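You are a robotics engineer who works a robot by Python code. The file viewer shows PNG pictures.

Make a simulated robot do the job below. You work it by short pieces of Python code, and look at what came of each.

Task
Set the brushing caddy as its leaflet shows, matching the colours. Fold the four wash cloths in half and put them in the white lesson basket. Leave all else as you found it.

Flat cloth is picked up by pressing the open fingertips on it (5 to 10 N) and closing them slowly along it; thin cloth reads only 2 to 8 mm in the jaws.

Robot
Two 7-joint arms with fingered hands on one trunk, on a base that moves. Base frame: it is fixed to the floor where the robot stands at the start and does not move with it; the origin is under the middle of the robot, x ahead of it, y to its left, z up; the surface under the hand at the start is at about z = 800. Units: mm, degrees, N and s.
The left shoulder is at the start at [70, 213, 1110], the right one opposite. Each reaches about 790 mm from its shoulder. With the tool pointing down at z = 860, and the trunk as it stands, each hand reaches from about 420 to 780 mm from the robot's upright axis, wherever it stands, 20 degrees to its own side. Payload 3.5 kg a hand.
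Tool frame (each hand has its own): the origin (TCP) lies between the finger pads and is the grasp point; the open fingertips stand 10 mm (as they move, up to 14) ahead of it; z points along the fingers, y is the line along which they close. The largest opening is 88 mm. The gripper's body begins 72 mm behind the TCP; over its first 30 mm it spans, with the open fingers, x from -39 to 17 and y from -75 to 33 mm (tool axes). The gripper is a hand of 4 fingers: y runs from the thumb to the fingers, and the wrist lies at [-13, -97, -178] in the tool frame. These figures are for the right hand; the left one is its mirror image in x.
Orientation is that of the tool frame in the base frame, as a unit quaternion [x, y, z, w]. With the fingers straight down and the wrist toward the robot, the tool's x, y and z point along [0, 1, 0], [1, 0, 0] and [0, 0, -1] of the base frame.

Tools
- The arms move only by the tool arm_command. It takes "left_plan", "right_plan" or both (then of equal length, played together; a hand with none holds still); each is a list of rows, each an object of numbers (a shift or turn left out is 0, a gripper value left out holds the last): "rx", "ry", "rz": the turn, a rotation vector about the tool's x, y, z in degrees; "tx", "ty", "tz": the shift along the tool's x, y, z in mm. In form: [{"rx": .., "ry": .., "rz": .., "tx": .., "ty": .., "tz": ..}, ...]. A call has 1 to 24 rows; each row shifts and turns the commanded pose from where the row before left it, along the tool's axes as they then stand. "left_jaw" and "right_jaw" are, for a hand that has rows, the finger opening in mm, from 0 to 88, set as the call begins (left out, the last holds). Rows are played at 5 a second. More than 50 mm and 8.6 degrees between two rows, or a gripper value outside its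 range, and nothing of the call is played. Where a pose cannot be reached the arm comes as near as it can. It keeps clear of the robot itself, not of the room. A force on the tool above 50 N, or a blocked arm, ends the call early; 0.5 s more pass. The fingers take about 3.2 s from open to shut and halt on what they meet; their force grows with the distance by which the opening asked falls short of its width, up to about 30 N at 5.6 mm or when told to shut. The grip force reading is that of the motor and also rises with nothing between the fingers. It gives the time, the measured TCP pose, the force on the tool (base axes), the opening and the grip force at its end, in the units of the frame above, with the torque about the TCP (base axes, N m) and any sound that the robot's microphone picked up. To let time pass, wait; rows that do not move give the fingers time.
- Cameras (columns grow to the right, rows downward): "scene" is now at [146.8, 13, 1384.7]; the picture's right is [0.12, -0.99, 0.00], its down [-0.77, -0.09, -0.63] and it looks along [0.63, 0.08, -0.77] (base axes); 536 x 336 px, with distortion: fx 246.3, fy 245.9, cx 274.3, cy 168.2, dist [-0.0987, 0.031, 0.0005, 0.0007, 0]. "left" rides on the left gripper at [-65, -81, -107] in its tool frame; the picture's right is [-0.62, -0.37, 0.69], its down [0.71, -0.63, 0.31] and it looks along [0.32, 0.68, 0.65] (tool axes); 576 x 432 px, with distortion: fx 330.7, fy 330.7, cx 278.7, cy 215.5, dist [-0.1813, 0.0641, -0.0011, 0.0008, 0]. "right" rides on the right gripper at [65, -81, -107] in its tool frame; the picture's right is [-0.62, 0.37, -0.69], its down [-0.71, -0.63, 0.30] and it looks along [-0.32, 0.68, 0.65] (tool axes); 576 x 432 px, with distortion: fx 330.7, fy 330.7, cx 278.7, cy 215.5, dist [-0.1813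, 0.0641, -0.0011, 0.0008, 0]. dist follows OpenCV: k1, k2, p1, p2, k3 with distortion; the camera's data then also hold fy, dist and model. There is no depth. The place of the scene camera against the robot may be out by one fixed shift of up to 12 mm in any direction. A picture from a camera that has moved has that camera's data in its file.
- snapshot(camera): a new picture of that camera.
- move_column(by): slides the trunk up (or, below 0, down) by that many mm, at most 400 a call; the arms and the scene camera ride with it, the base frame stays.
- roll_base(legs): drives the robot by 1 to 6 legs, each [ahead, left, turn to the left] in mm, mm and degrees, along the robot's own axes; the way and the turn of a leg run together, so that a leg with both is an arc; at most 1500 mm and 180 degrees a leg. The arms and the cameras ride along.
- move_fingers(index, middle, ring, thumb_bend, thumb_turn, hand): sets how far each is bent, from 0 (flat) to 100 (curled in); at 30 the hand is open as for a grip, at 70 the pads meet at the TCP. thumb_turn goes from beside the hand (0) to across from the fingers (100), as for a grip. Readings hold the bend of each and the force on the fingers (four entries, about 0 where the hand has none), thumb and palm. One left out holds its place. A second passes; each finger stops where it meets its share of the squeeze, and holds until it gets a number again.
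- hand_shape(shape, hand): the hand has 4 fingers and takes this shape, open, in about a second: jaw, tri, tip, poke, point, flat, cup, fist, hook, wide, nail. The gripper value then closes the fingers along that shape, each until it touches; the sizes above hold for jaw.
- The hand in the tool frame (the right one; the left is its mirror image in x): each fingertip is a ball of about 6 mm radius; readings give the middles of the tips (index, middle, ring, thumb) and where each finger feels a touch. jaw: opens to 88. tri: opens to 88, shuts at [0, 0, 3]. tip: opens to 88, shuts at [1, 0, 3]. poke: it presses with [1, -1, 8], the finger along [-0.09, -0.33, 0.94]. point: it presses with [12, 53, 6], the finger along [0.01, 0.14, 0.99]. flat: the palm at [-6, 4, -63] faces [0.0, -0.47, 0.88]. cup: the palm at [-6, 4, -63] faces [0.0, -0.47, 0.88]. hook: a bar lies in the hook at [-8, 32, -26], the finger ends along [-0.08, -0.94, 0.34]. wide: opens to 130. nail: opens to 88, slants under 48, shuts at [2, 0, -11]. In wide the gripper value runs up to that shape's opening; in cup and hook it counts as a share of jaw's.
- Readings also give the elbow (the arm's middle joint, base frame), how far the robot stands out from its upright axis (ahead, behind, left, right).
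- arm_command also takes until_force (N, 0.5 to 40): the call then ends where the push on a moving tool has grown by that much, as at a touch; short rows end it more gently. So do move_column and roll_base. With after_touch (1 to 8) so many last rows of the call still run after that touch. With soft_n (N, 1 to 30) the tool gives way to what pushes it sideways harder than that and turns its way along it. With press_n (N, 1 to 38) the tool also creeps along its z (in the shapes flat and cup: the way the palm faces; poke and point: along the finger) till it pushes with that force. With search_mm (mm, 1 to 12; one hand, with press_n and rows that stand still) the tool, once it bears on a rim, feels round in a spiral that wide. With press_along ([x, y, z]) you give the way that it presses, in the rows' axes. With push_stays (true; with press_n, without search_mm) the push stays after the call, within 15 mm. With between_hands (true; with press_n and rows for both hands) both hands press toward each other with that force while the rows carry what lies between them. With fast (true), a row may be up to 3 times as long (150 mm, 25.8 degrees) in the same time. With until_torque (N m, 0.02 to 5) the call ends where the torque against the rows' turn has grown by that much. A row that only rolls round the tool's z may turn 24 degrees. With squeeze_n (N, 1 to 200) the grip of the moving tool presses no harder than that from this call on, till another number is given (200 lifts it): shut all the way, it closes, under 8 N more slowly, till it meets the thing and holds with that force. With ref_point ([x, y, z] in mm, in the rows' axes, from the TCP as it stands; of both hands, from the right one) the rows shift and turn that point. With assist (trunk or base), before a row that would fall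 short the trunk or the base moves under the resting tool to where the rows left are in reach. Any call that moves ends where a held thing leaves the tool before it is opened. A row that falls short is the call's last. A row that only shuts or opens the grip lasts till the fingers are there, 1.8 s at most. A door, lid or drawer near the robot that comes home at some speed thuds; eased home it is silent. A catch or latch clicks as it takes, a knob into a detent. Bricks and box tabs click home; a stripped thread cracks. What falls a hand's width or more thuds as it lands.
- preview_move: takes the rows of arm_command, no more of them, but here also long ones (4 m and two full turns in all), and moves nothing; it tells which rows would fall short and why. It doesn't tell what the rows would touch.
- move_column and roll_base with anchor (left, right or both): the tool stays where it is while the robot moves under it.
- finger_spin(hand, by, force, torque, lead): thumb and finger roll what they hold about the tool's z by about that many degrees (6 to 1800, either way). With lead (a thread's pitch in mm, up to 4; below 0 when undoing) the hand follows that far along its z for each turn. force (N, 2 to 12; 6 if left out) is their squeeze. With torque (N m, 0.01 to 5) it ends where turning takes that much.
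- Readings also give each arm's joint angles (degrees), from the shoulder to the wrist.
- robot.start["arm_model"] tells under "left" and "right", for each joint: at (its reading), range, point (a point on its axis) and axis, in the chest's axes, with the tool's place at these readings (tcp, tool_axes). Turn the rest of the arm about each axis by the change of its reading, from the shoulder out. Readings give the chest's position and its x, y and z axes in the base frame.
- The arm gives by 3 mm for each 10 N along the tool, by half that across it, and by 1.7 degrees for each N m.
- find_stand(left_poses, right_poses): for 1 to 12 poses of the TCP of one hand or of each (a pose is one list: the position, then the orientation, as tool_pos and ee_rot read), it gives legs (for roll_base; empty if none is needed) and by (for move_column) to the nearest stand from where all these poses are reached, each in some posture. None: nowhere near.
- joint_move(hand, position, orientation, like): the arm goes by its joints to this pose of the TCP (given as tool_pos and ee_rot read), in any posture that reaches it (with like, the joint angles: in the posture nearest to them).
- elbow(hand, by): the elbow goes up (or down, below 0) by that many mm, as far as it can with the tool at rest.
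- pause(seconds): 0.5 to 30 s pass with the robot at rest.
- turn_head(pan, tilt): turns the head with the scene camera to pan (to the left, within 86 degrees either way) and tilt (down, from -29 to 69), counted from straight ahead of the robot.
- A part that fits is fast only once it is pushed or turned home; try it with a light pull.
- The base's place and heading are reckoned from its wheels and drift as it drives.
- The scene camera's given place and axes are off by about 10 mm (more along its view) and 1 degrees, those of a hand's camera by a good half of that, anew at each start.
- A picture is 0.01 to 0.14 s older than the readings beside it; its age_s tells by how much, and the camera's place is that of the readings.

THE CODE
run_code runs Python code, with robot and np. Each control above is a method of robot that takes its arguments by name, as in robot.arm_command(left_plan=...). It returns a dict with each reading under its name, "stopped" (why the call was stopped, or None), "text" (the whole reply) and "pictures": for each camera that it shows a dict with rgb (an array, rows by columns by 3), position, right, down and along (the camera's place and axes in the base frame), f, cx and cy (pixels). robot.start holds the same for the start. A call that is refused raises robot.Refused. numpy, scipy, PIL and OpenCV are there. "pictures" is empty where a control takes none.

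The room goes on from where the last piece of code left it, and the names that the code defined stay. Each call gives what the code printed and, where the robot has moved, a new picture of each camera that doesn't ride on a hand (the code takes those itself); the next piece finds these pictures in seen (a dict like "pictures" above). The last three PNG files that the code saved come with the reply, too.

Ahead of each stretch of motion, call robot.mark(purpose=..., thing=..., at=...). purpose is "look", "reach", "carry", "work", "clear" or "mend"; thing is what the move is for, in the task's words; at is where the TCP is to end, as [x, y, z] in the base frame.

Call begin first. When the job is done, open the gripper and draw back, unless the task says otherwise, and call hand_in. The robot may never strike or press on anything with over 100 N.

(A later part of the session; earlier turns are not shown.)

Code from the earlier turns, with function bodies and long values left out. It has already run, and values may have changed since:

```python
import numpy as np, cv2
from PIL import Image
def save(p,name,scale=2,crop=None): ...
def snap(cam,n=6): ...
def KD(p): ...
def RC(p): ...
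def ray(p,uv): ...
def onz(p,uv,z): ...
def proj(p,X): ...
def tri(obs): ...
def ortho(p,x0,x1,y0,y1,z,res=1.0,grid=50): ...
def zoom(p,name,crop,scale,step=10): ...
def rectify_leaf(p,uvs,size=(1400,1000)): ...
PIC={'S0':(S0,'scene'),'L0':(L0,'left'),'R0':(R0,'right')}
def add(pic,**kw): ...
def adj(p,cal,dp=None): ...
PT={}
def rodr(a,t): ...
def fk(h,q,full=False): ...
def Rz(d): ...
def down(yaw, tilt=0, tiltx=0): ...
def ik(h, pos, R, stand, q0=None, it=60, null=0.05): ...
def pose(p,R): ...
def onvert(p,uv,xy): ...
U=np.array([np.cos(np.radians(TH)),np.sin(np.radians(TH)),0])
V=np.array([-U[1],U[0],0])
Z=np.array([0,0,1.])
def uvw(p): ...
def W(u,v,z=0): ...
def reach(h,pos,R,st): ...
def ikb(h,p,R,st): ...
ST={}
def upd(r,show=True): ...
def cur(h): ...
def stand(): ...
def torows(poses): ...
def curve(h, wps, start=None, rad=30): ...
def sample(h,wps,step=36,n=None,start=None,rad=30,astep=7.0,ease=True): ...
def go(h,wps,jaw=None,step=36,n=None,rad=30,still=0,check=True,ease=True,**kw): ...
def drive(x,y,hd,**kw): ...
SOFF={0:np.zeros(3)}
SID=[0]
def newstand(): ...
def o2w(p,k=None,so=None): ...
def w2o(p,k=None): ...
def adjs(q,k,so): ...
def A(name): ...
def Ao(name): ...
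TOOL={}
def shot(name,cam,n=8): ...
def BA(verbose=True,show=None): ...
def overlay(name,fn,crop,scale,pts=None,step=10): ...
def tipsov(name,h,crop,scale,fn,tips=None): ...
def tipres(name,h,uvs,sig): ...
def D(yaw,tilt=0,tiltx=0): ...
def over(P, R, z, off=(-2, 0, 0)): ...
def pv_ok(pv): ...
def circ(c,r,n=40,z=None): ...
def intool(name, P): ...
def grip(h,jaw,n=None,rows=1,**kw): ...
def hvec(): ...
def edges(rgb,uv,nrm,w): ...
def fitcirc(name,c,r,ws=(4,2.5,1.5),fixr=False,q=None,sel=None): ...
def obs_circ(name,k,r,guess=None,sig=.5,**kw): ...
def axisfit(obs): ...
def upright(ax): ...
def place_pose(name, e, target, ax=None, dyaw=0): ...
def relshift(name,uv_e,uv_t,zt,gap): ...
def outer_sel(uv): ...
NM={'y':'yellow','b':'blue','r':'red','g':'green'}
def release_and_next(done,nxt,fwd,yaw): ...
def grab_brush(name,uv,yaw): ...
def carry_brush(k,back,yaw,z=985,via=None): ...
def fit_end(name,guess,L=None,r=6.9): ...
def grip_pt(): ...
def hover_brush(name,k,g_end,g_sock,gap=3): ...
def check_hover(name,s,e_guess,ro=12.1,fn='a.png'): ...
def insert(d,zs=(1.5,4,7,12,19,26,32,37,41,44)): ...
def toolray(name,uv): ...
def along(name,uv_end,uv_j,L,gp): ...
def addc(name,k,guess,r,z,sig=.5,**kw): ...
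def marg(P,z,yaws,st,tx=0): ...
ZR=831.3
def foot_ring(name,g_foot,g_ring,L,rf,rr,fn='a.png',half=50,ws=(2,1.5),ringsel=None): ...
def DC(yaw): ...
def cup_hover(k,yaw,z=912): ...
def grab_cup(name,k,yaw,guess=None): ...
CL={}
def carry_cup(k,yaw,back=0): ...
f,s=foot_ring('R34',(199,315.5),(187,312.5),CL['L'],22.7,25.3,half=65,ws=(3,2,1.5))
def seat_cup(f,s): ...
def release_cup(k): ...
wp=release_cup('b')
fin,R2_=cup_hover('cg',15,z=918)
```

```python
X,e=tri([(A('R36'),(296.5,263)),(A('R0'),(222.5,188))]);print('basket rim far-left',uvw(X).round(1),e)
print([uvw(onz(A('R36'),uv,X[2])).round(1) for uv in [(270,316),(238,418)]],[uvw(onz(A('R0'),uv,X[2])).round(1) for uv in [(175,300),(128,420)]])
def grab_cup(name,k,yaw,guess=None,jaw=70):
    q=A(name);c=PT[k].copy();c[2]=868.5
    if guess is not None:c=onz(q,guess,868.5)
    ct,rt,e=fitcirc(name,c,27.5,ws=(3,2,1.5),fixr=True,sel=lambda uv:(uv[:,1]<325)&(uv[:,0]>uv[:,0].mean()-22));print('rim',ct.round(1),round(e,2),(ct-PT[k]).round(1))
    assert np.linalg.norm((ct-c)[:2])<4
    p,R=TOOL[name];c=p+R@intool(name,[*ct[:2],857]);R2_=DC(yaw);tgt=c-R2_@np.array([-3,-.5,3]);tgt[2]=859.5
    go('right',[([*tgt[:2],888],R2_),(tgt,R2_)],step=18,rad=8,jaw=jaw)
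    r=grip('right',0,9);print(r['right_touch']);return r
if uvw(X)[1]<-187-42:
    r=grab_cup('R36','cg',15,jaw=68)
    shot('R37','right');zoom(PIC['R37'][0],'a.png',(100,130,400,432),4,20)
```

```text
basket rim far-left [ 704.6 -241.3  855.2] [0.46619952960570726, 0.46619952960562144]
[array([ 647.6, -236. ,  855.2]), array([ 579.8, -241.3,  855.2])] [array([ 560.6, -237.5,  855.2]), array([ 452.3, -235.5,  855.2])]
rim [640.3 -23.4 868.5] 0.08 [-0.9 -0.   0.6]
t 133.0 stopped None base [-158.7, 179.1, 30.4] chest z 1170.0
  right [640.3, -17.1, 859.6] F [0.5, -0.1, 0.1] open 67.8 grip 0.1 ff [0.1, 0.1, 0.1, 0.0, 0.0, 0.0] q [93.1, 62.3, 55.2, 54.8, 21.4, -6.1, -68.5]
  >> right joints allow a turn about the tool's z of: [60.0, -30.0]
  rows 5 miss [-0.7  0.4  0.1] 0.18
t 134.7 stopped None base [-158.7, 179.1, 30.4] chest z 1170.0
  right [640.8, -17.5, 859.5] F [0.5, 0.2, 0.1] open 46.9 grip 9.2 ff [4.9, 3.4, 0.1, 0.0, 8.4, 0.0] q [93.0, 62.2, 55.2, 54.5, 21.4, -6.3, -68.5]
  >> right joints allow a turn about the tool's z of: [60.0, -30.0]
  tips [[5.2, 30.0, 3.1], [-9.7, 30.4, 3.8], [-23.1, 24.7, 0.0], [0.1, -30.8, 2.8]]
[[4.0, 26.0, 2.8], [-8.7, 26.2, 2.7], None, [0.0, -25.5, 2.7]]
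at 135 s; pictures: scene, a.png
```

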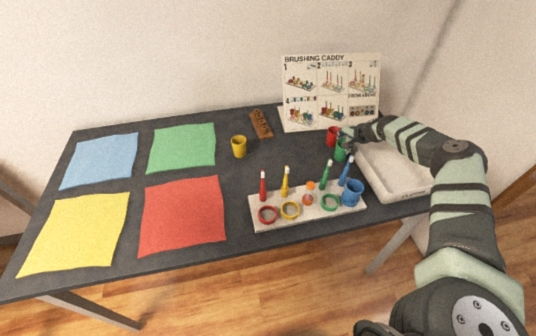

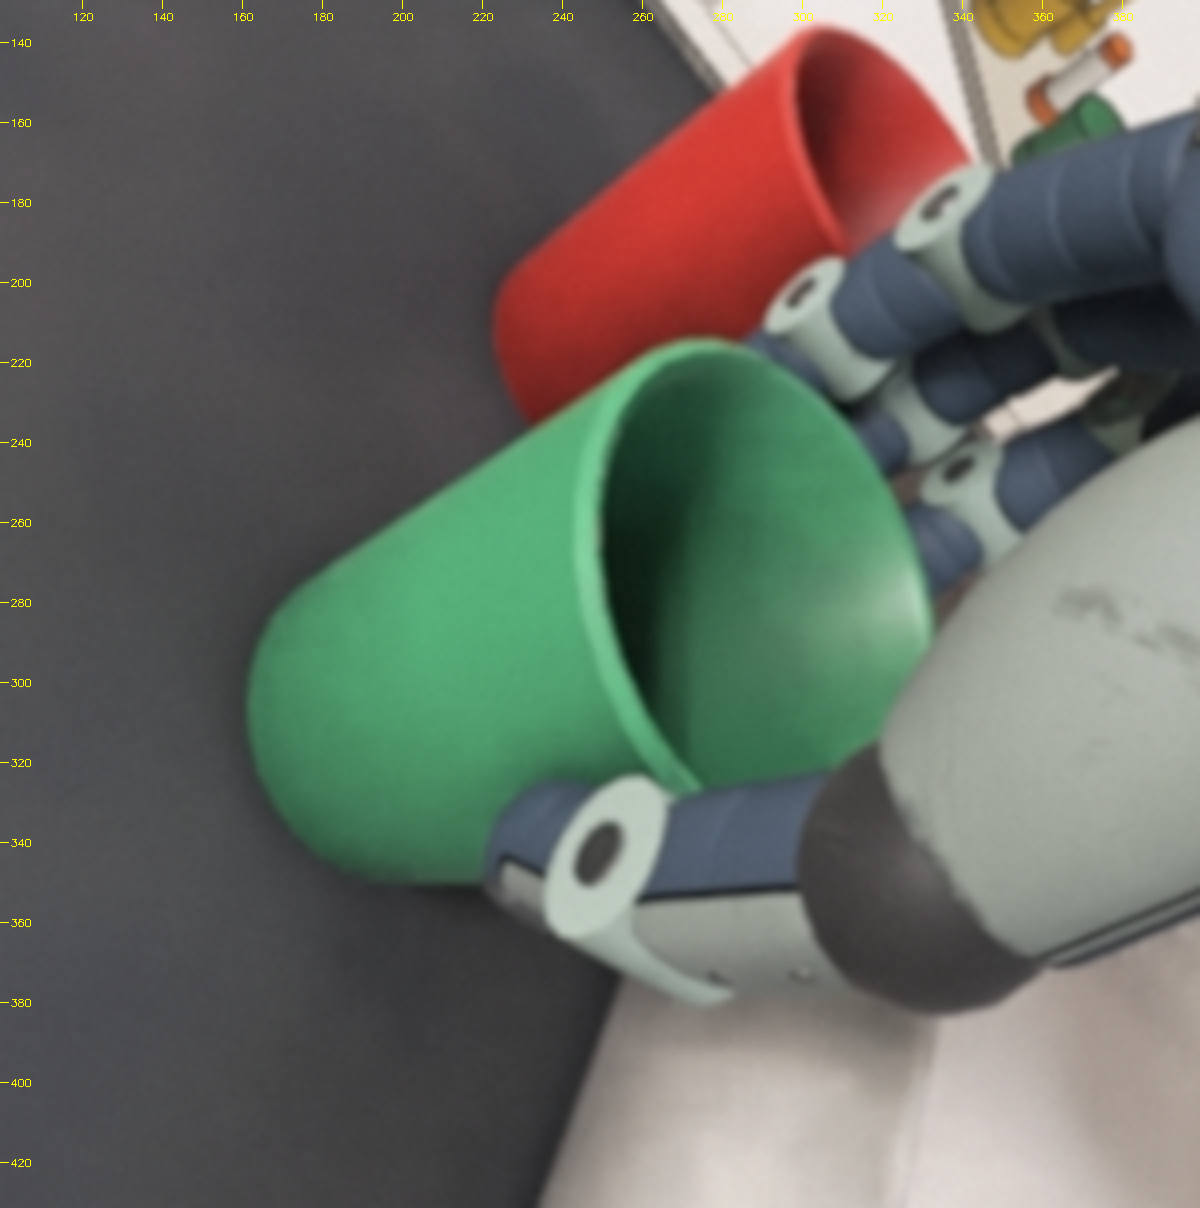

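```python
carry_cup('g',12)
shot('R38','right');overlay('R38','b.png',(100,160,400,420),3,pts={'r':circ(PT['Qg'],25.3)})
f,s=foot_ring('R38',(199,311),tuple(proj(A('R38'),[*PT['Qg'][:2],ZR])[0]),CL['L'],22.7,25.3,half=65,ws=(5,3,2,1.5))
```

```text
t 138.6 stopped None base [-158.7, 179.1, 30.4] chest z 1169.9
  right [414.4, 51.6, 898.4] F [0.5, 0.1, -0.5] open 46.7 grip 9.5 ff [5.3, 3.6, 0.1, 0.1, 9.0, 0.0] q [124.6, 91.9, 45.1, 126.7, 50.2, 39.1, -50.7]
  >> right joints allow a turn about the tool's z of: [10.0, -210.0]
  rows 17 miss [-1.1 -1.5 -0.9] 0.16
foot [414.8  46.9 838.4] [[199.  310.8]] 0.14 tool [-3.  -5.6 59.7] ring [415.8  48.4 831.3] [[191.2 309.9]] 0.06 ring-foot [ 0.96  1.58 -7.1 ]
at 139 s; pictures: scene, b.png, a.png
```

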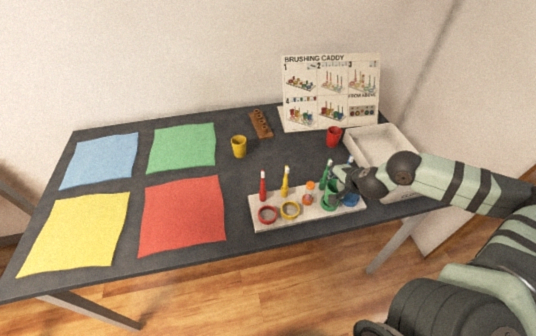

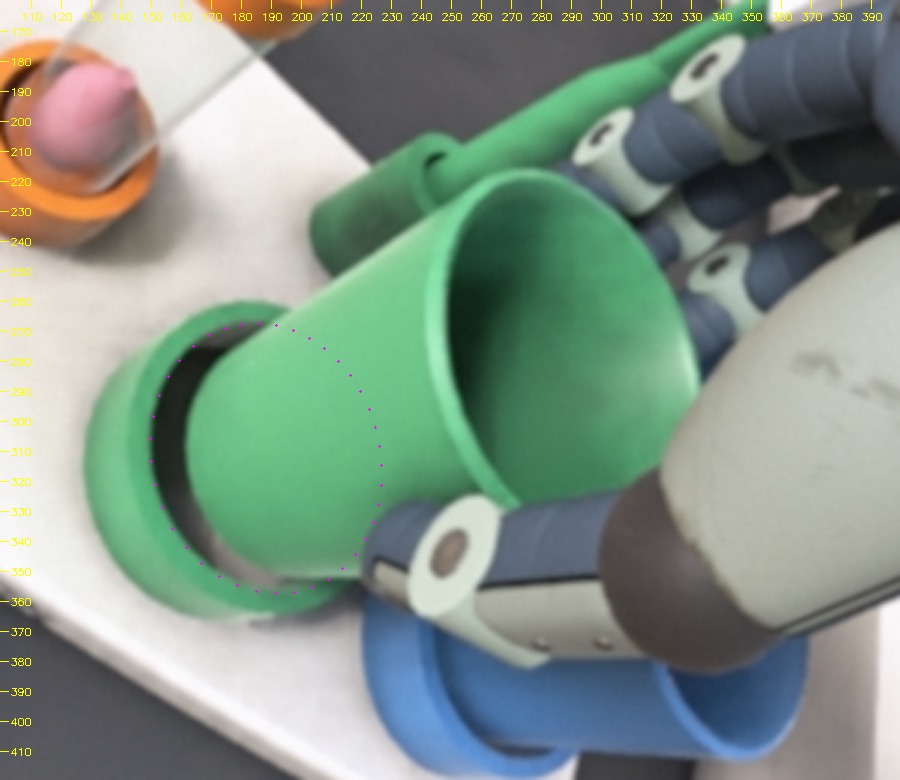

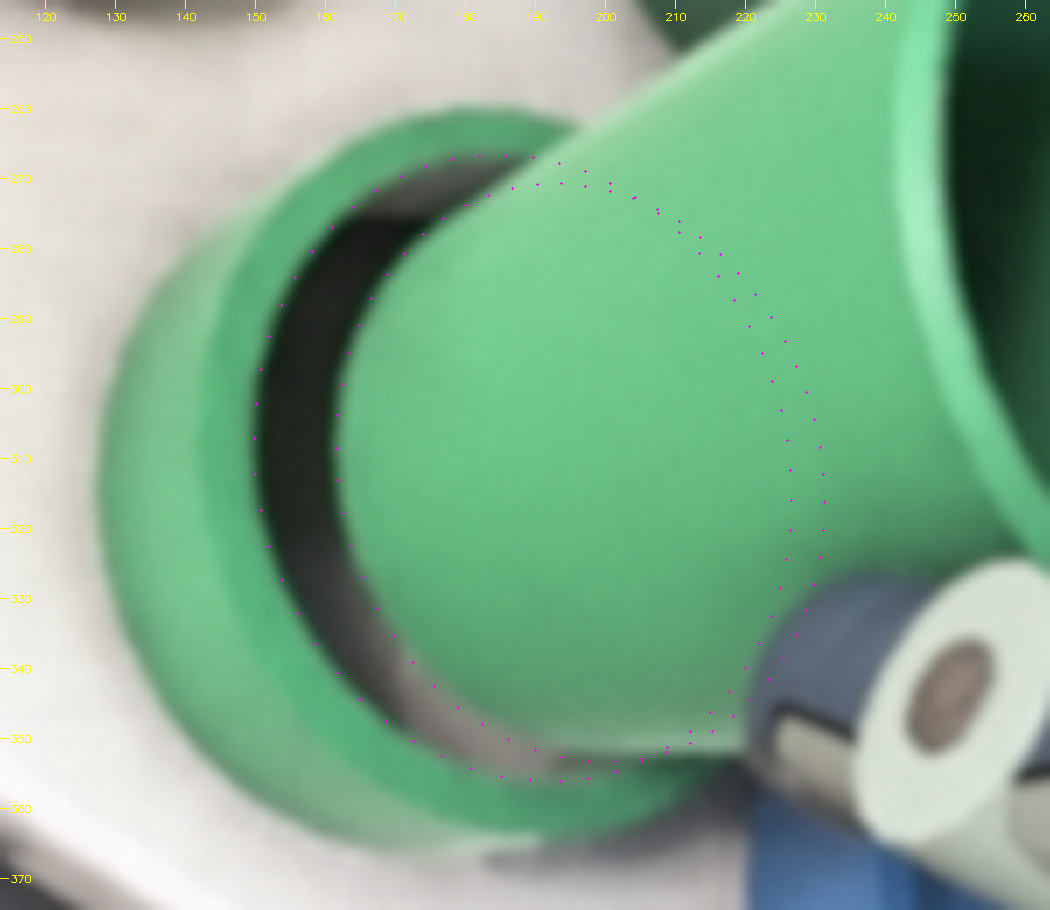

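```python
s2=s.copy();s2[:2]=f[:2]+(s-f)[:2]*.6
r=seat_cup(f,s2)
assert cur('right')[0][2]<879
wp=release_cup('g')
fin,R2_=cup_hover('cr',15,z=918);FW=85
robot.mark(purpose='reach',thing='red cup',at=[*fin[:2],860])
mid=fin-FW*hvec()
go('right',wp+[([*mid[:2],995],R2_),([*mid[:2],925],R2_)],rad=[6,10,22,40],step=30)
upd(robot.roll_base(legs=[[FW,0,0]]),'right');newstand()
shot('R39','right');shot('S39','scene')
overlay('R39','a.png',(0,0,576,432),2,pts={'t':circ(PT['cr'],27.5),'b':circ(PT['cr'],22.7,z=800)},step=20)
```

```text
t 140.8 stopped stopped in row 8 (right hand): the force on the tool changed by as much as was asked; the commanded pose now lies on the row's line, as far along as the tool got base [-158.7, 179.1, 30.4] chest z 1169.9
  right [415.4, 53.7, 877.0] F [-0.1, -0.2, 0.9] open 46.9 grip 8.8 ff [5.2, 3.4, 0.2, 0.1, 8.9, 0.0] q [121.5, 90.3, 41.5, 124.9, 42.0, 40.6, -53.9]
  >> right joints allow a turn about the tool's z of: [10.0, -210.0] | stopped in row 8 (right hand): the force on the tool changed by as much as was asked; the commanded pose now lies on the row's line, as far along as the tool got
t 141.9 stopped None base [-158.7, 179.1, 30.4] chest z 1169.9
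  right [415.1, 53.2, 876.1] F [0.2, 0.0, -0.5] open 62.5 grip 0.1 ff [0.0, 0.1, 0.1, 0.0, 0.0, 0.0] q [121.4, 90.6, 41.4, 125.0, 41.6, 40.8, -54.4]
  >> right joints allow a turn about the tool's z of: [10.0, -210.0]
  tips [[4.8, 36.4, 3.5], [-9.5, 37.1, 2.4], [-24.5, 35.8, 1.4], [-0.3, -37.8, 2.7]]
t 145.6 stopped None base [-158.7, 179.1, 30.4] chest z 1170.0
  right [647.0, -36.5, 925.3] F [0.3, -0.1, -0.4] open 62.4 grip 0.1 ff [0.1, 0.1, 0.0, 0.0, 0.0, 0.0] q [106.9, 63.7, 48.5, 54.6, 28.7, -10.9, -71.2]
  >> right joints allow a turn about the tool's z of: [60.0, -30.0]
  rows 16 miss [0.8 0.5 0.3] 0.41
t 147.3 stopped None base [-87.7, 224.8, 30.2] chest z 1169.9
  right [717.9, 4.9, 925.9] F [0.2, -0.4, -0.2] open 62.4 grip 0.1 ff [0.0, 0.0, 0.0, 0.1, 0.0, 0.0] q [107.2, 64.3, 48.6, 55.3, 28.6, -10.5, -71.2]
at 147 s; pictures: scene, a.png
```

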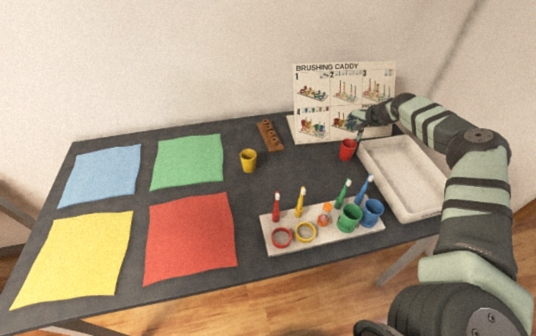

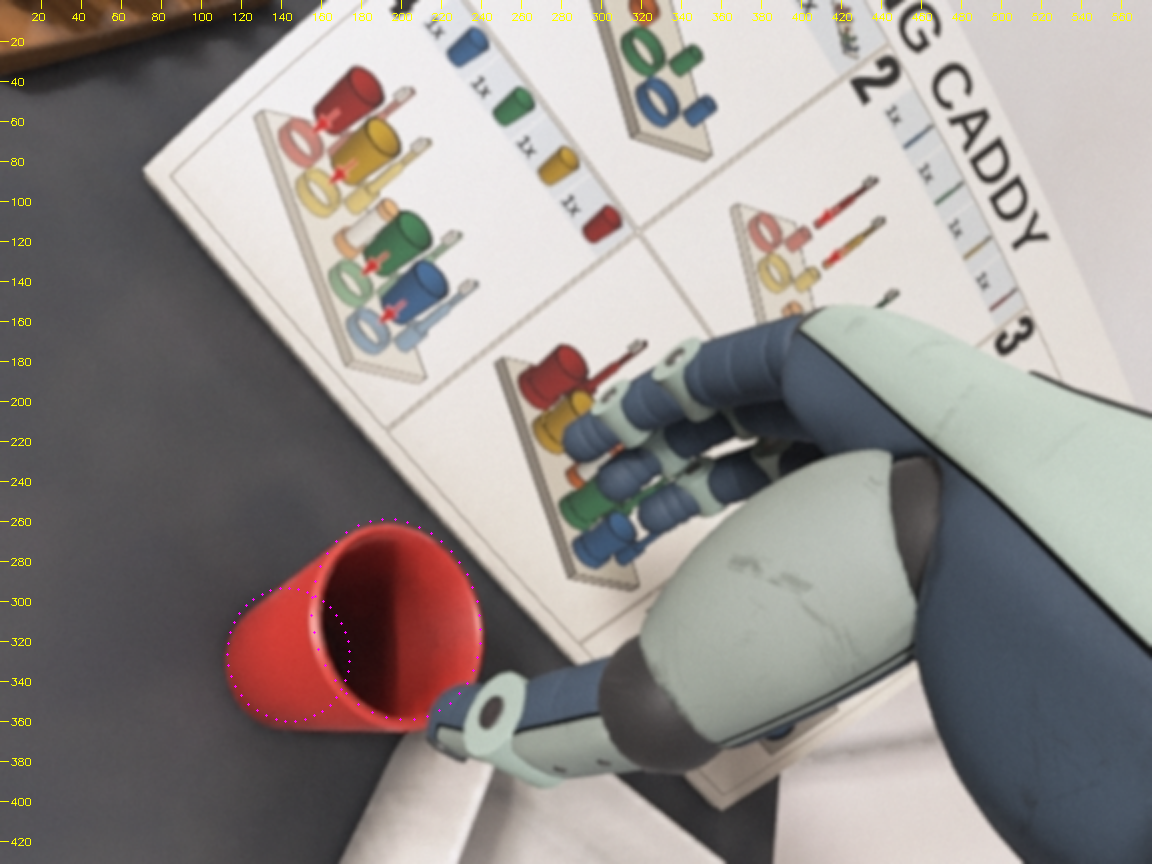

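```python
r=grab_cup('R39','cr',15,guess=tuple(proj(A('R39'),PT['cr'])[0]+[-.5,2]),jaw=68)
assert 44<r['right_opening']<50
carry_cup('r',8,back=85)
shot('R40','right');overlay('R40','b.png',(100,160,400,420),3,pts={'r':circ(PT['Qr'],25.3)})
```

```text
rim [718.1  -1.2 868.5] 0.11 [-1.3 -1.   0.6]
t 148.7 stopped None base [-87.8, 224.7, 30.2] chest z 1169.9
  right [718.5, 5.4, 859.1] F [0.6, 0.0, -0.2] open 68.5 grip 0.1 ff [0.0, 0.1, 0.0, 0.0, 0.0, 0.0] q [93.9, 60.9, 49.0, 49.9, 17.3, -11.3, -65.8]
  >> right joints allow a turn about the tool's z of: [60.0, -20.0]
  rows 5 miss [-0.2  0.3 -0.4] 0.21
t 150.3 stopped None base [-87.8, 224.7, 30.2] chest z 1169.9
  right [718.5, 5.2, 859.0] F [0.7, 0.1, -0.1] open 47.3 grip 9.0 ff [4.4, 2.9, 0.0, 0.1, 7.3, 0.0] q [93.9, 60.9, 49.0, 49.9, 17.3, -11.2, -65.8]
  >> right joints allow a turn about the tool's z of: [60.0, -20.0]
  tips [[5.5, 29.9, 3.2], [-10.1, 30.2, 3.3], [-23.0, 24.9, 0.9], [-0.6, -30.9, 3.3]]
[[3.3, 26.2, 2.2], [-8.1, 25.6, 2.5], None, [0.1, -27.1, 2.8]]
t 154.9 stopped None base [-87.8, 224.7, 30.2] chest z 1170.8
  right [424.1, 286.1, 1034.3] F [0.0, 0.0, -0.4] open 46.3 grip 8.8 ff [5.3, 3.3, 0.0, 0.1, 8.5, 0.1] q [142.2, 28.1, 48.1, 130.2, 69.9, 13.0, 23.8]
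  >> right joints allow a turn about the tool's z of: [200.0, -220.0]
  rows 18 miss [-0.5  0.   0.3] 0.11
t 156.6 stopped None base [-153.4, 179.0, 30.5] chest z 1170.8
  right [350.7, 242.7, 1034.5] F [-0.2, 0.2, 0.0] open 46.3 grip 9.3 ff [5.3, 3.4, 0.1, 0.0, 8.6, 0.0] q [142.1, 28.2, 48.0, 130.0, 69.8, 13.1, 23.6]
t 158.2 stopped None base [-153.2, 179.2, 30.5] chest z 1170.0
  right [363.1, 247.1, 898.5] F [0.3, -0.2, -0.6] open 46.3 grip 8.8 ff [5.3, 3.3, 0.1, 0.1, 8.5, 0.0] q [119.9, 22.2, 39.3, 123.5, 62.7, 35.0, 27.5]
  >> right joints allow a turn about the tool's z of: [200.0, -220.0]
  rows 6 miss [ 0.4  0.7 -0.3] 0.35
at 158 s; pictures: scene, b.png
```

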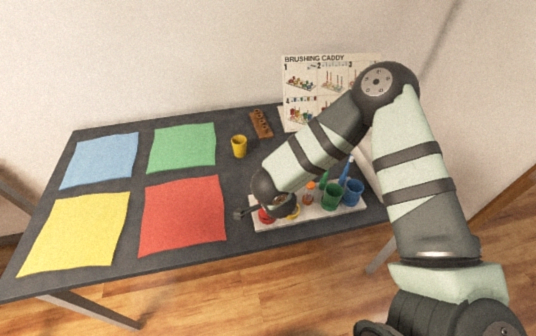

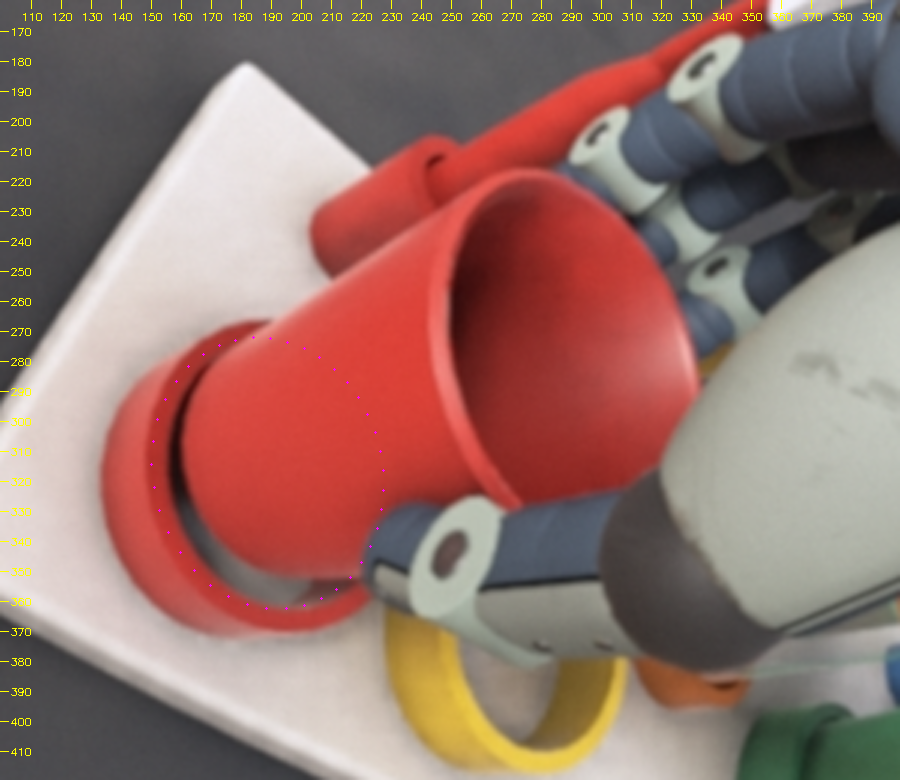

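```python
f,s=foot_ring('R40',(197.5,311),(196.5,316.5),CL['L'],22.7,25.3,half=65,ws=(2,1.5),ringsel=lambda uv:(uv[:,0]<uv[:,0].mean()-14)|((uv[:,0]<200)&(uv[:,1]>330)))
```

```text
foot [363.5 243.1 839. ] [[198.1 310.8]] 0.19 tool [-2.3 -6.2 59.2] ring [365.1 239.2 831.3] [[196.4 316.3]] 0.18 ring-foot [ 1.67 -3.9  -7.7 ]
at 158 s; pictures: a.png
```

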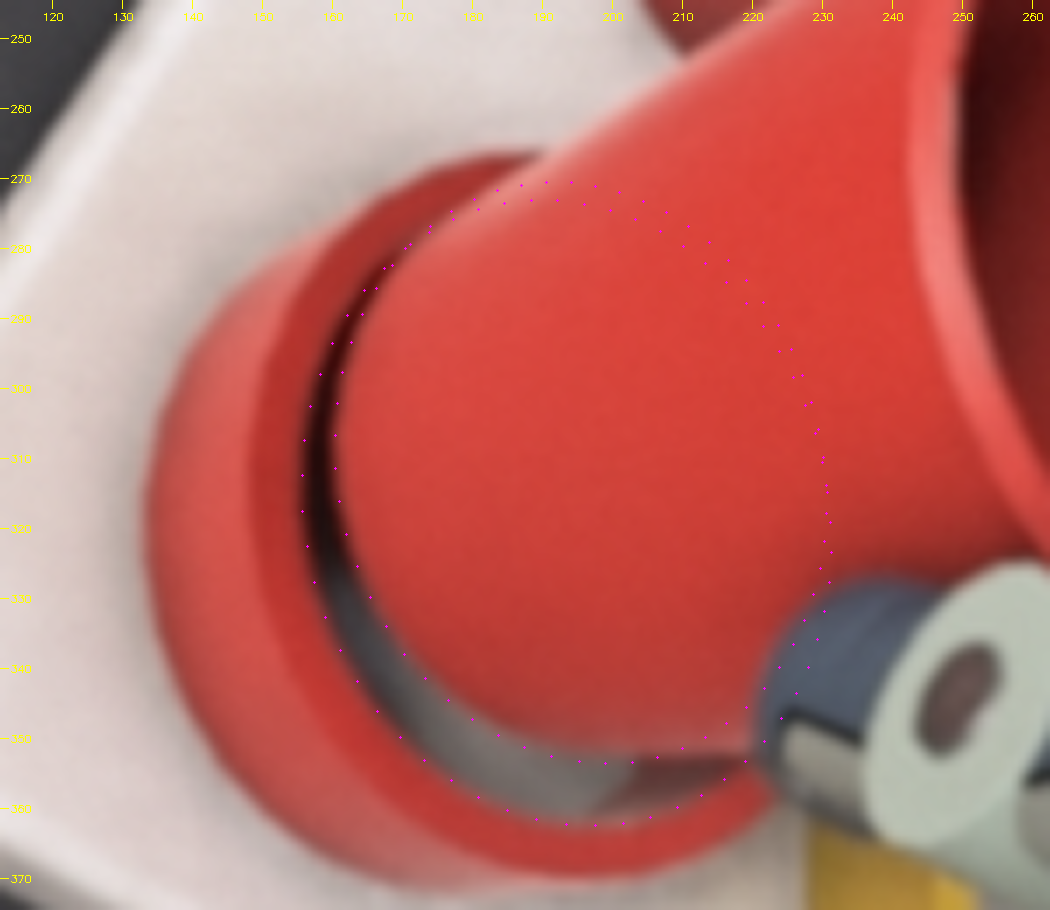

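```python
s2=s.copy();s2[:2]=f[:2]+(s-f)[:2]*.85
r=seat_cup(f,s2)
assert cur('right')[0][2]<879
wp=release_cup('r')
fin,R2_=cup_hover('cy',20,z=918);FW=75
robot.mark(purpose='reach',thing='yellow cup',at=[*fin[:2],860])
mid=fin-FW*hvec()
go('right',wp+[([*mid[:2],995],R2_),([*mid[:2],925],R2_)],rad=[6,10,22,40],step=30)
upd(robot.roll_base(legs=[[FW,0,0]]),'right');newstand()
shot('R41','right');shot('S41','scene')
overlay('R41','a.png',(0,0,576,432),2,pts={'t':circ(PT['cy'],27.5),'b':circ(PT['cy'],22.7,z=800)},step=20)
```

```text
t 160.2 stopped stopped in row 8 (right hand): the force on the tool changed by as much as was asked; the commanded pose now lies on the row's line, as far along as the tool got base [-153.2, 179.2, 30.5] chest z 1170.0
  right [364.0, 243.8, 877.4] F [0.4, 0.3, 1.3] open 46.3 grip 9.1 ff [5.4, 3.3, 0.0, 0.1, 8.7, 0.0] q [116.7, 21.9, 37.6, 122.0, 60.7, 38.0, 27.0]
  >> right joints allow a turn about the tool's z of: [210.0, -220.0] | stopped in row 8 (right hand): the force on the tool changed by as much as was asked; the commanded pose now lies on the row's line, as far along as the tool got
t 161.8 stopped None base [-153.2, 179.1, 30.5] chest z 1170.0
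  right [364.1, 243.4, 877.1] F [0.5, -0.2, -0.1] open 63.0 grip 0.1 ff [0.0, 0.0, 0.0, 0.0, 0.1, 0.0] q [116.6, 21.8, 37.6, 122.0, 60.8, 38.1, 27.0]
  >> right joints allow a turn about the tool's z of: [210.0, -220.0]
  tips [[4.5, 36.3, 3.7], [-8.3, 36.9, 3.6], [-23.8, 37.5, 1.0], [-0.3, -38.1, 3.1]]
t 165.5 stopped None base [-153.2, 179.2, 30.5] chest z 1170.3
  right [577.8, 326.5, 924.8] F [0.0, 0.1, -0.2] open 62.2 grip 0.0 ff [0.1, 0.0, 0.0, 0.1, 0.1, 0.0] q [107.4, 19.8, 39.3, 61.5, 33.2, 2.7, -27.4]
  >> right joints allow a turn about the tool's z of: [40.0, -60.0]
  rows 16 miss [ 1.1 -1.  -0.2] 0.64
t 167.2 stopped None base [-96.9, 218.9, 30.4] chest z 1169.9
  right [641.9, 364.0, 924.5] F [0.1, 0.4, -0.4] open 62.2 grip 0.1 ff [0.0, 0.0, 0.0, 0.0, 0.0, 0.0] q [107.5, 19.9, 39.3, 61.9, 33.1, 2.9, -27.3]
at 167 s; pictures: scene, a.png
```

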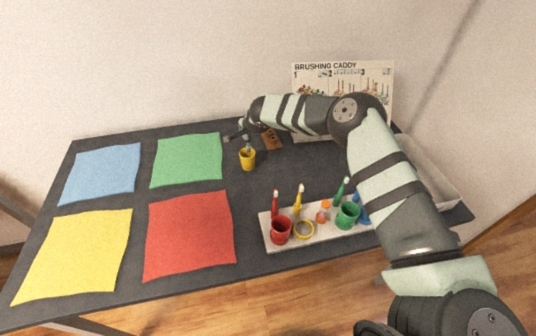

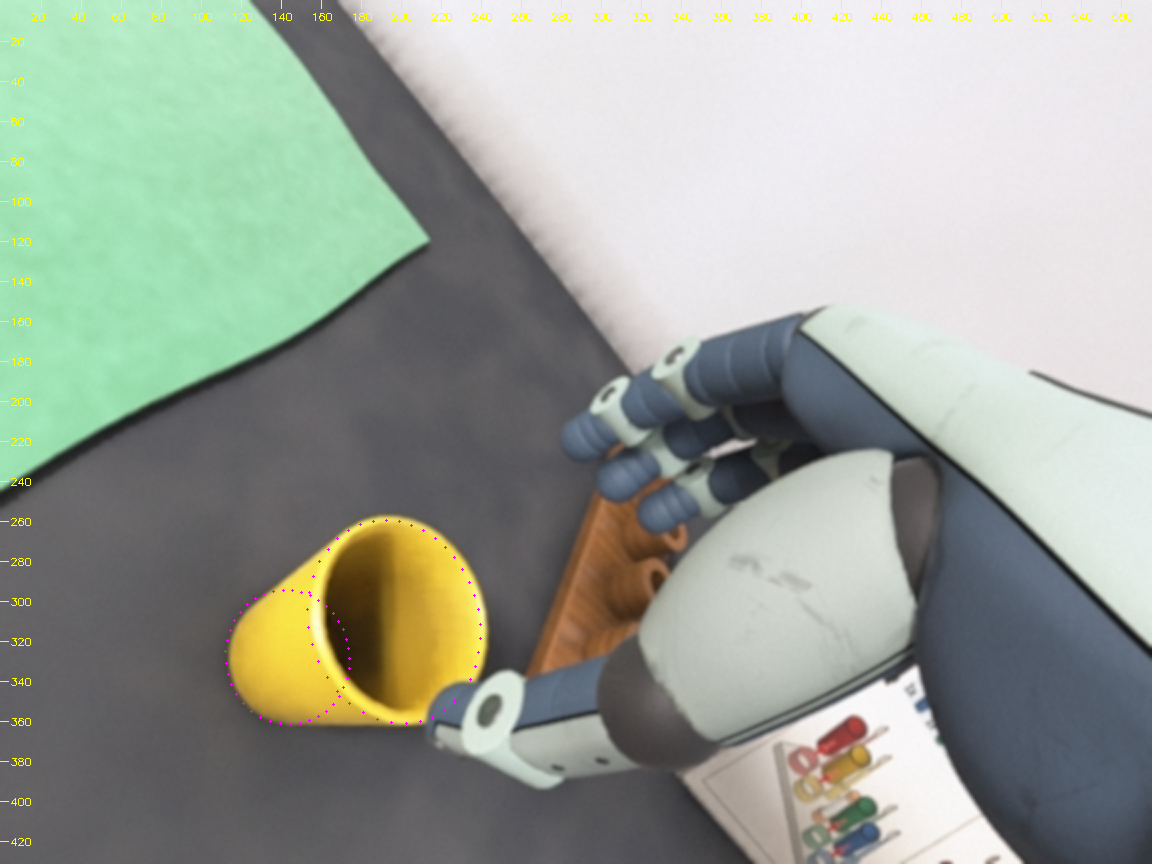

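```python
r=grab_cup('R41','cy',20,guess=tuple(proj(A('R41'),PT['cy'])[0]+[2,-1]),jaw=68)
assert 44<r['right_opening']<50
carry_cup('y',16,back=85)
shot('R42','right');overlay('R42','b.png',(100,160,400,420),3,pts={'r':circ(PT['Qy'],25.3)})
```

```text
rim [645.3 359.9 868.5] 0.15 [2.1 0.1 0.6]
t 168.6 stopped None base [-97.0, 218.8, 30.4] chest z 1170.0
  right [644.4, 366.5, 859.7] F [0.2, 0.3, 0.0] open 68.0 grip 0.0 ff [0.0, 0.0, 0.0, 0.0, 0.0, 0.0] q [98.2, 17.4, 37.5, 55.1, 27.0, 4.6, -27.6]
  >> right joints allow a turn about the tool's z of: [30.0, -50.0]
  rows 5 miss [0.5 0.7 0.2] 0.26
t 170.2 stopped None base [-97.0, 218.8, 30.4] chest z 1169.9
  right [644.5, 366.3, 859.7] F [0.3, 0.1, -0.1] open 46.7 grip 9.1 ff [4.3, 2.8, 0.2, 0.0, 7.7, 0.1] q [98.3, 17.5, 37.5, 55.1, 27.0, 4.6, -27.6]
  >> right joints allow a turn about the tool's z of: [30.0, -50.0]
  tips [[4.5, 28.8, 2.8], [-9.6, 29.0, 3.2], [-24.0, 24.4, -0.7], [-0.6, -30.8, 2.6]]
[[3.7, 24.7, 1.1], [-9.0, 24.7, 2.1], None, [0.2, -27.1, 3.1]]
t 173.4 stopped None base [-97.1, 218.8, 30.4] chest z 1170.0
  right [442.3, 218.1, 1034.2] F [0.4, 0.1, -0.4] open 45.3 grip 9.0 ff [4.6, 3.6, 0.3, 0.0, 8.8, 0.0] q [150.7, 47.8, 37.4, 133.2, 62.0, 17.7, -2.4]
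  >> right joints allow a turn about the tool's z of: [220.0, -220.0]
  rows 14 miss [-0.7 -0.3  0.2] 0.15
t 175.0 stopped None base [-170.1, 175.7, 30.3] chest z 1170.3
  right [368.8, 175.4, 1034.5] F [1.2, 0.3, -0.5] open 45.3 grip 9.4 ff [4.7, 3.6, 0.2, 0.1, 8.8, 0.1] q [150.5, 47.6, 37.4, 132.9, 61.8, 17.5, -2.6]
t 176.7 stopped None base [-169.9, 175.9, 30.2] chest z 1170.1
  right [380.9, 178.8, 899.2] F [0.2, -0.1, -0.2] open 45.8 grip 8.8 ff [5.5, 3.0, 0.7, 0.0, 8.9, 0.2] q [125.4, 46.3, 32.0, 127.0, 45.9, 40.6, -9.1]
  >> right joints allow a turn about the tool's z of: [220.0, -220.0]
  rows 6 miss [-0.4  0.3 -0.3] 0.28
at 177 s; pictures: scene, b.png
```

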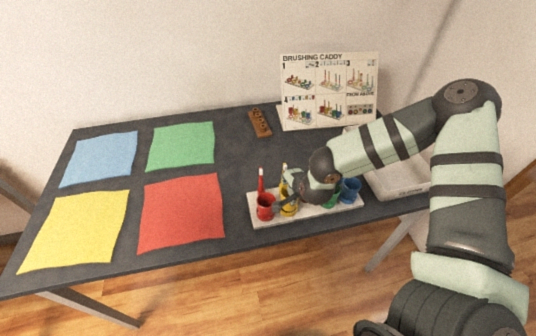

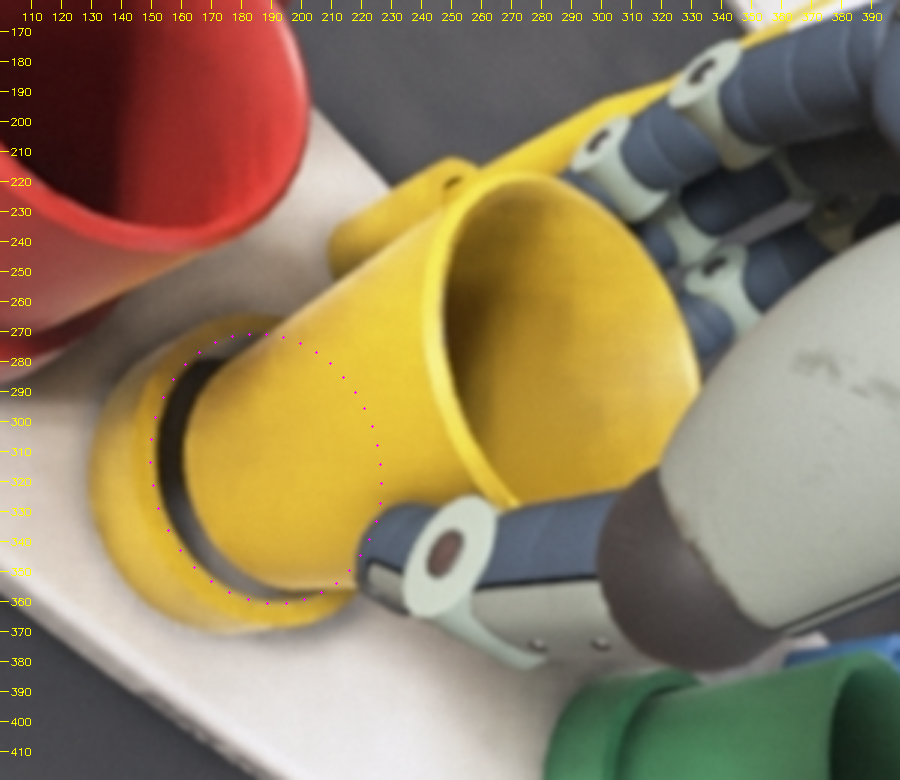

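```python
f,s=foot_ring('R42',(198,315),(192.5,315),CL['L'],22.7,25.3,half=65,ws=(2,1.5))
assert np.linalg.norm((s-f)[:2])<4
r=seat_cup(f,s)
shot('R43','right');zoom(PIC['R43'][0],'b.png',(60,100,400,432),3,20)
```

```text
foot [380.9 172.8 839. ] [[198.6 314.1]] 0.14 tool [-4.  -7.  59.8] ring [382.7 173.2 831.3] [[192.6 314.1]] 0.11 ring-foot [ 1.77  0.36 -7.7 ]
t 178.8 stopped stopped in row 8 (right hand): the force on the tool changed by as much as was asked; the commanded pose now lies on the row's line, as far along as the tool got base [-169.9, 175.9, 30.2] chest z 1170.0
  right [382.8, 179.1, 876.7] F [0.3, -0.2, -0.3] open 45.3 grip 8.9 ff [4.9, 3.5, 0.9, 0.1, 9.1, 0.0] q [121.1, 45.7, 31.0, 124.8, 41.6, 43.2, -11.6]
  >> right joints allow a turn about the tool's z of: [220.0, -220.0] | stopped in row 8 (right hand): the force on the tool changed by as much as was asked; the commanded pose now lies on the row's line, as far along as the tool got
at 179 s; pictures: scene, a.png, b.png
```

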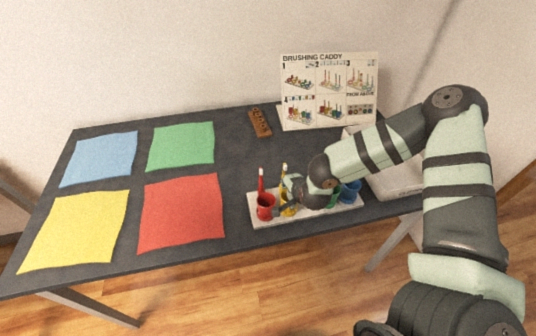

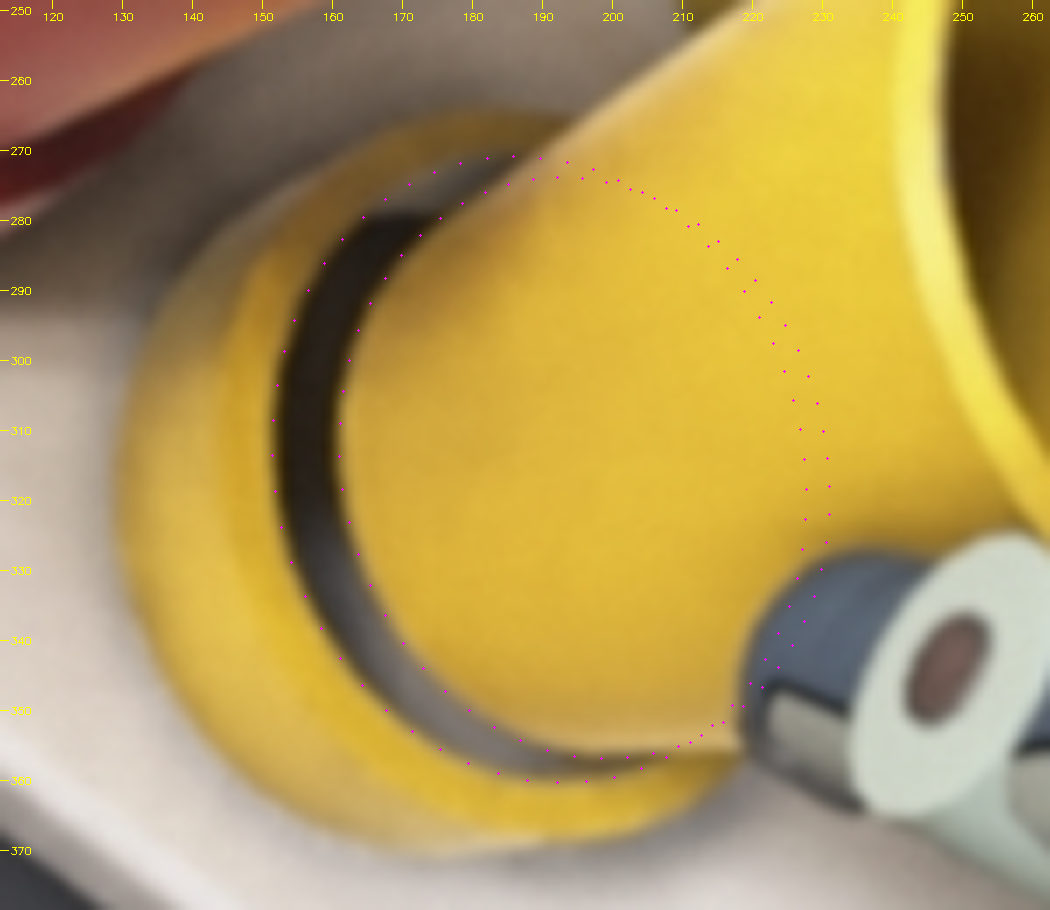

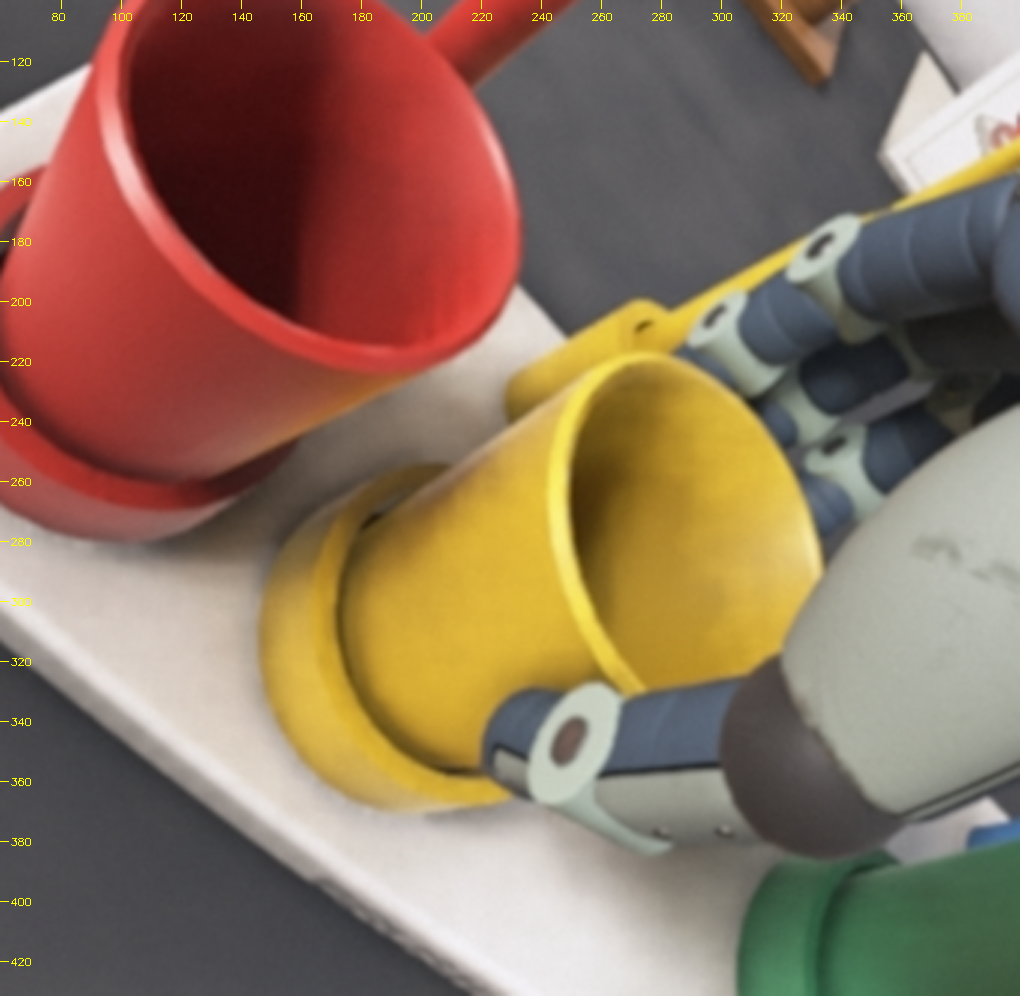

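```python
def orthoT(p,u0,u1,v0,v1,z,res=1.0,grid=50):
    us=np.arange(u1,u0,-res); vs=np.arange(v1,v0,-res)
    UU,VV=np.meshgrid(us,vs,indexing='ij')
    X=UU.ravel()[:,None]*U+VV.ravel()[:,None]*V+z*Z
    c=(X-p['position'])@RC(p).T;bad=(c[:,2]<1)|((c[:,0]**2+c[:,1]**2)>2.6*c[:,2]**2)
    uv=proj(p,X).astype(np.float32);uv[bad]=-100
    im=cv2.remap(p['rgb'],uv[:,0].reshape(UU.shape),uv[:,1].reshape(UU.shape),cv2.INTER_CUBIC)
    if grid:
        ov=im.copy()
        for x in range(int(np.ceil(u0/grid)*grid),int(u1),grid):
            r=int(round((u1-x)/res)); cv2.line(ov,(0,r),(im.shape[1],r),(0,255,255),1)
            for m in(im,ov):cv2.putText(m,str(x),(2,r-2),0,0.4,(255,0,255),1)
        for y in range(int(np.ceil(v0/grid)*grid),int(v1),grid):
            c=int(round((v1-y)/res)); cv2.line(ov,(c,0),(c,im.shape[0]),(0,255,255),1)
            for m in(im,ov):cv2.putText(m,str(y),(c+2,12),0,0.4,(255,0,255),1)
        im=cv2.addWeighted(im,0.75,ov,0.25,0)
    return im
Image.fromarray(np.hstack([orthoT(A('S0'),320,780,-530,-180,855,.5),orthoT(A('S0'),320,780,-530,-180,803,.5)])).save('a.png')
Image.fromarray(np.hstack([orthoT(A('R0'),320,780,-530,-180,855,.5),orthoT(A('R0'),320,780,-530,-180,803,.5)])).save('b.png')
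Image.fromarray(orthoT(A('S41'),300,1000,200,920,802,.7)).save('c.png')
for c in 'RYgB':print(c,[uvw(PT[c+k]).round().tolist() for k in['FL','FR','NR','NL'] if c+k in PT])
```

```text
R [[616.0, 528.0, 799.0], [622.0, 276.0, 799.0], [367.0, 272.0, 799.0], [362.0, 522.0, 799.0]]
Y [[625.0, 827.0, 799.0], [610.0, 576.0, 799.0], [372.0, 847.0, 799.0]]
g [[934.0, 523.0, 799.0], [926.0, 273.0, 799.0], [672.0, 282.0, 799.0], [680.0, 533.0, 799.0]]
B [[921.0, 840.0, 799.0], [932.0, 591.0, 799.0], [679.0, 584.0, 799.0], [667.0, 832.0, 799.0]]
at 179 s; pictures: a.png, b.png, c.png
```

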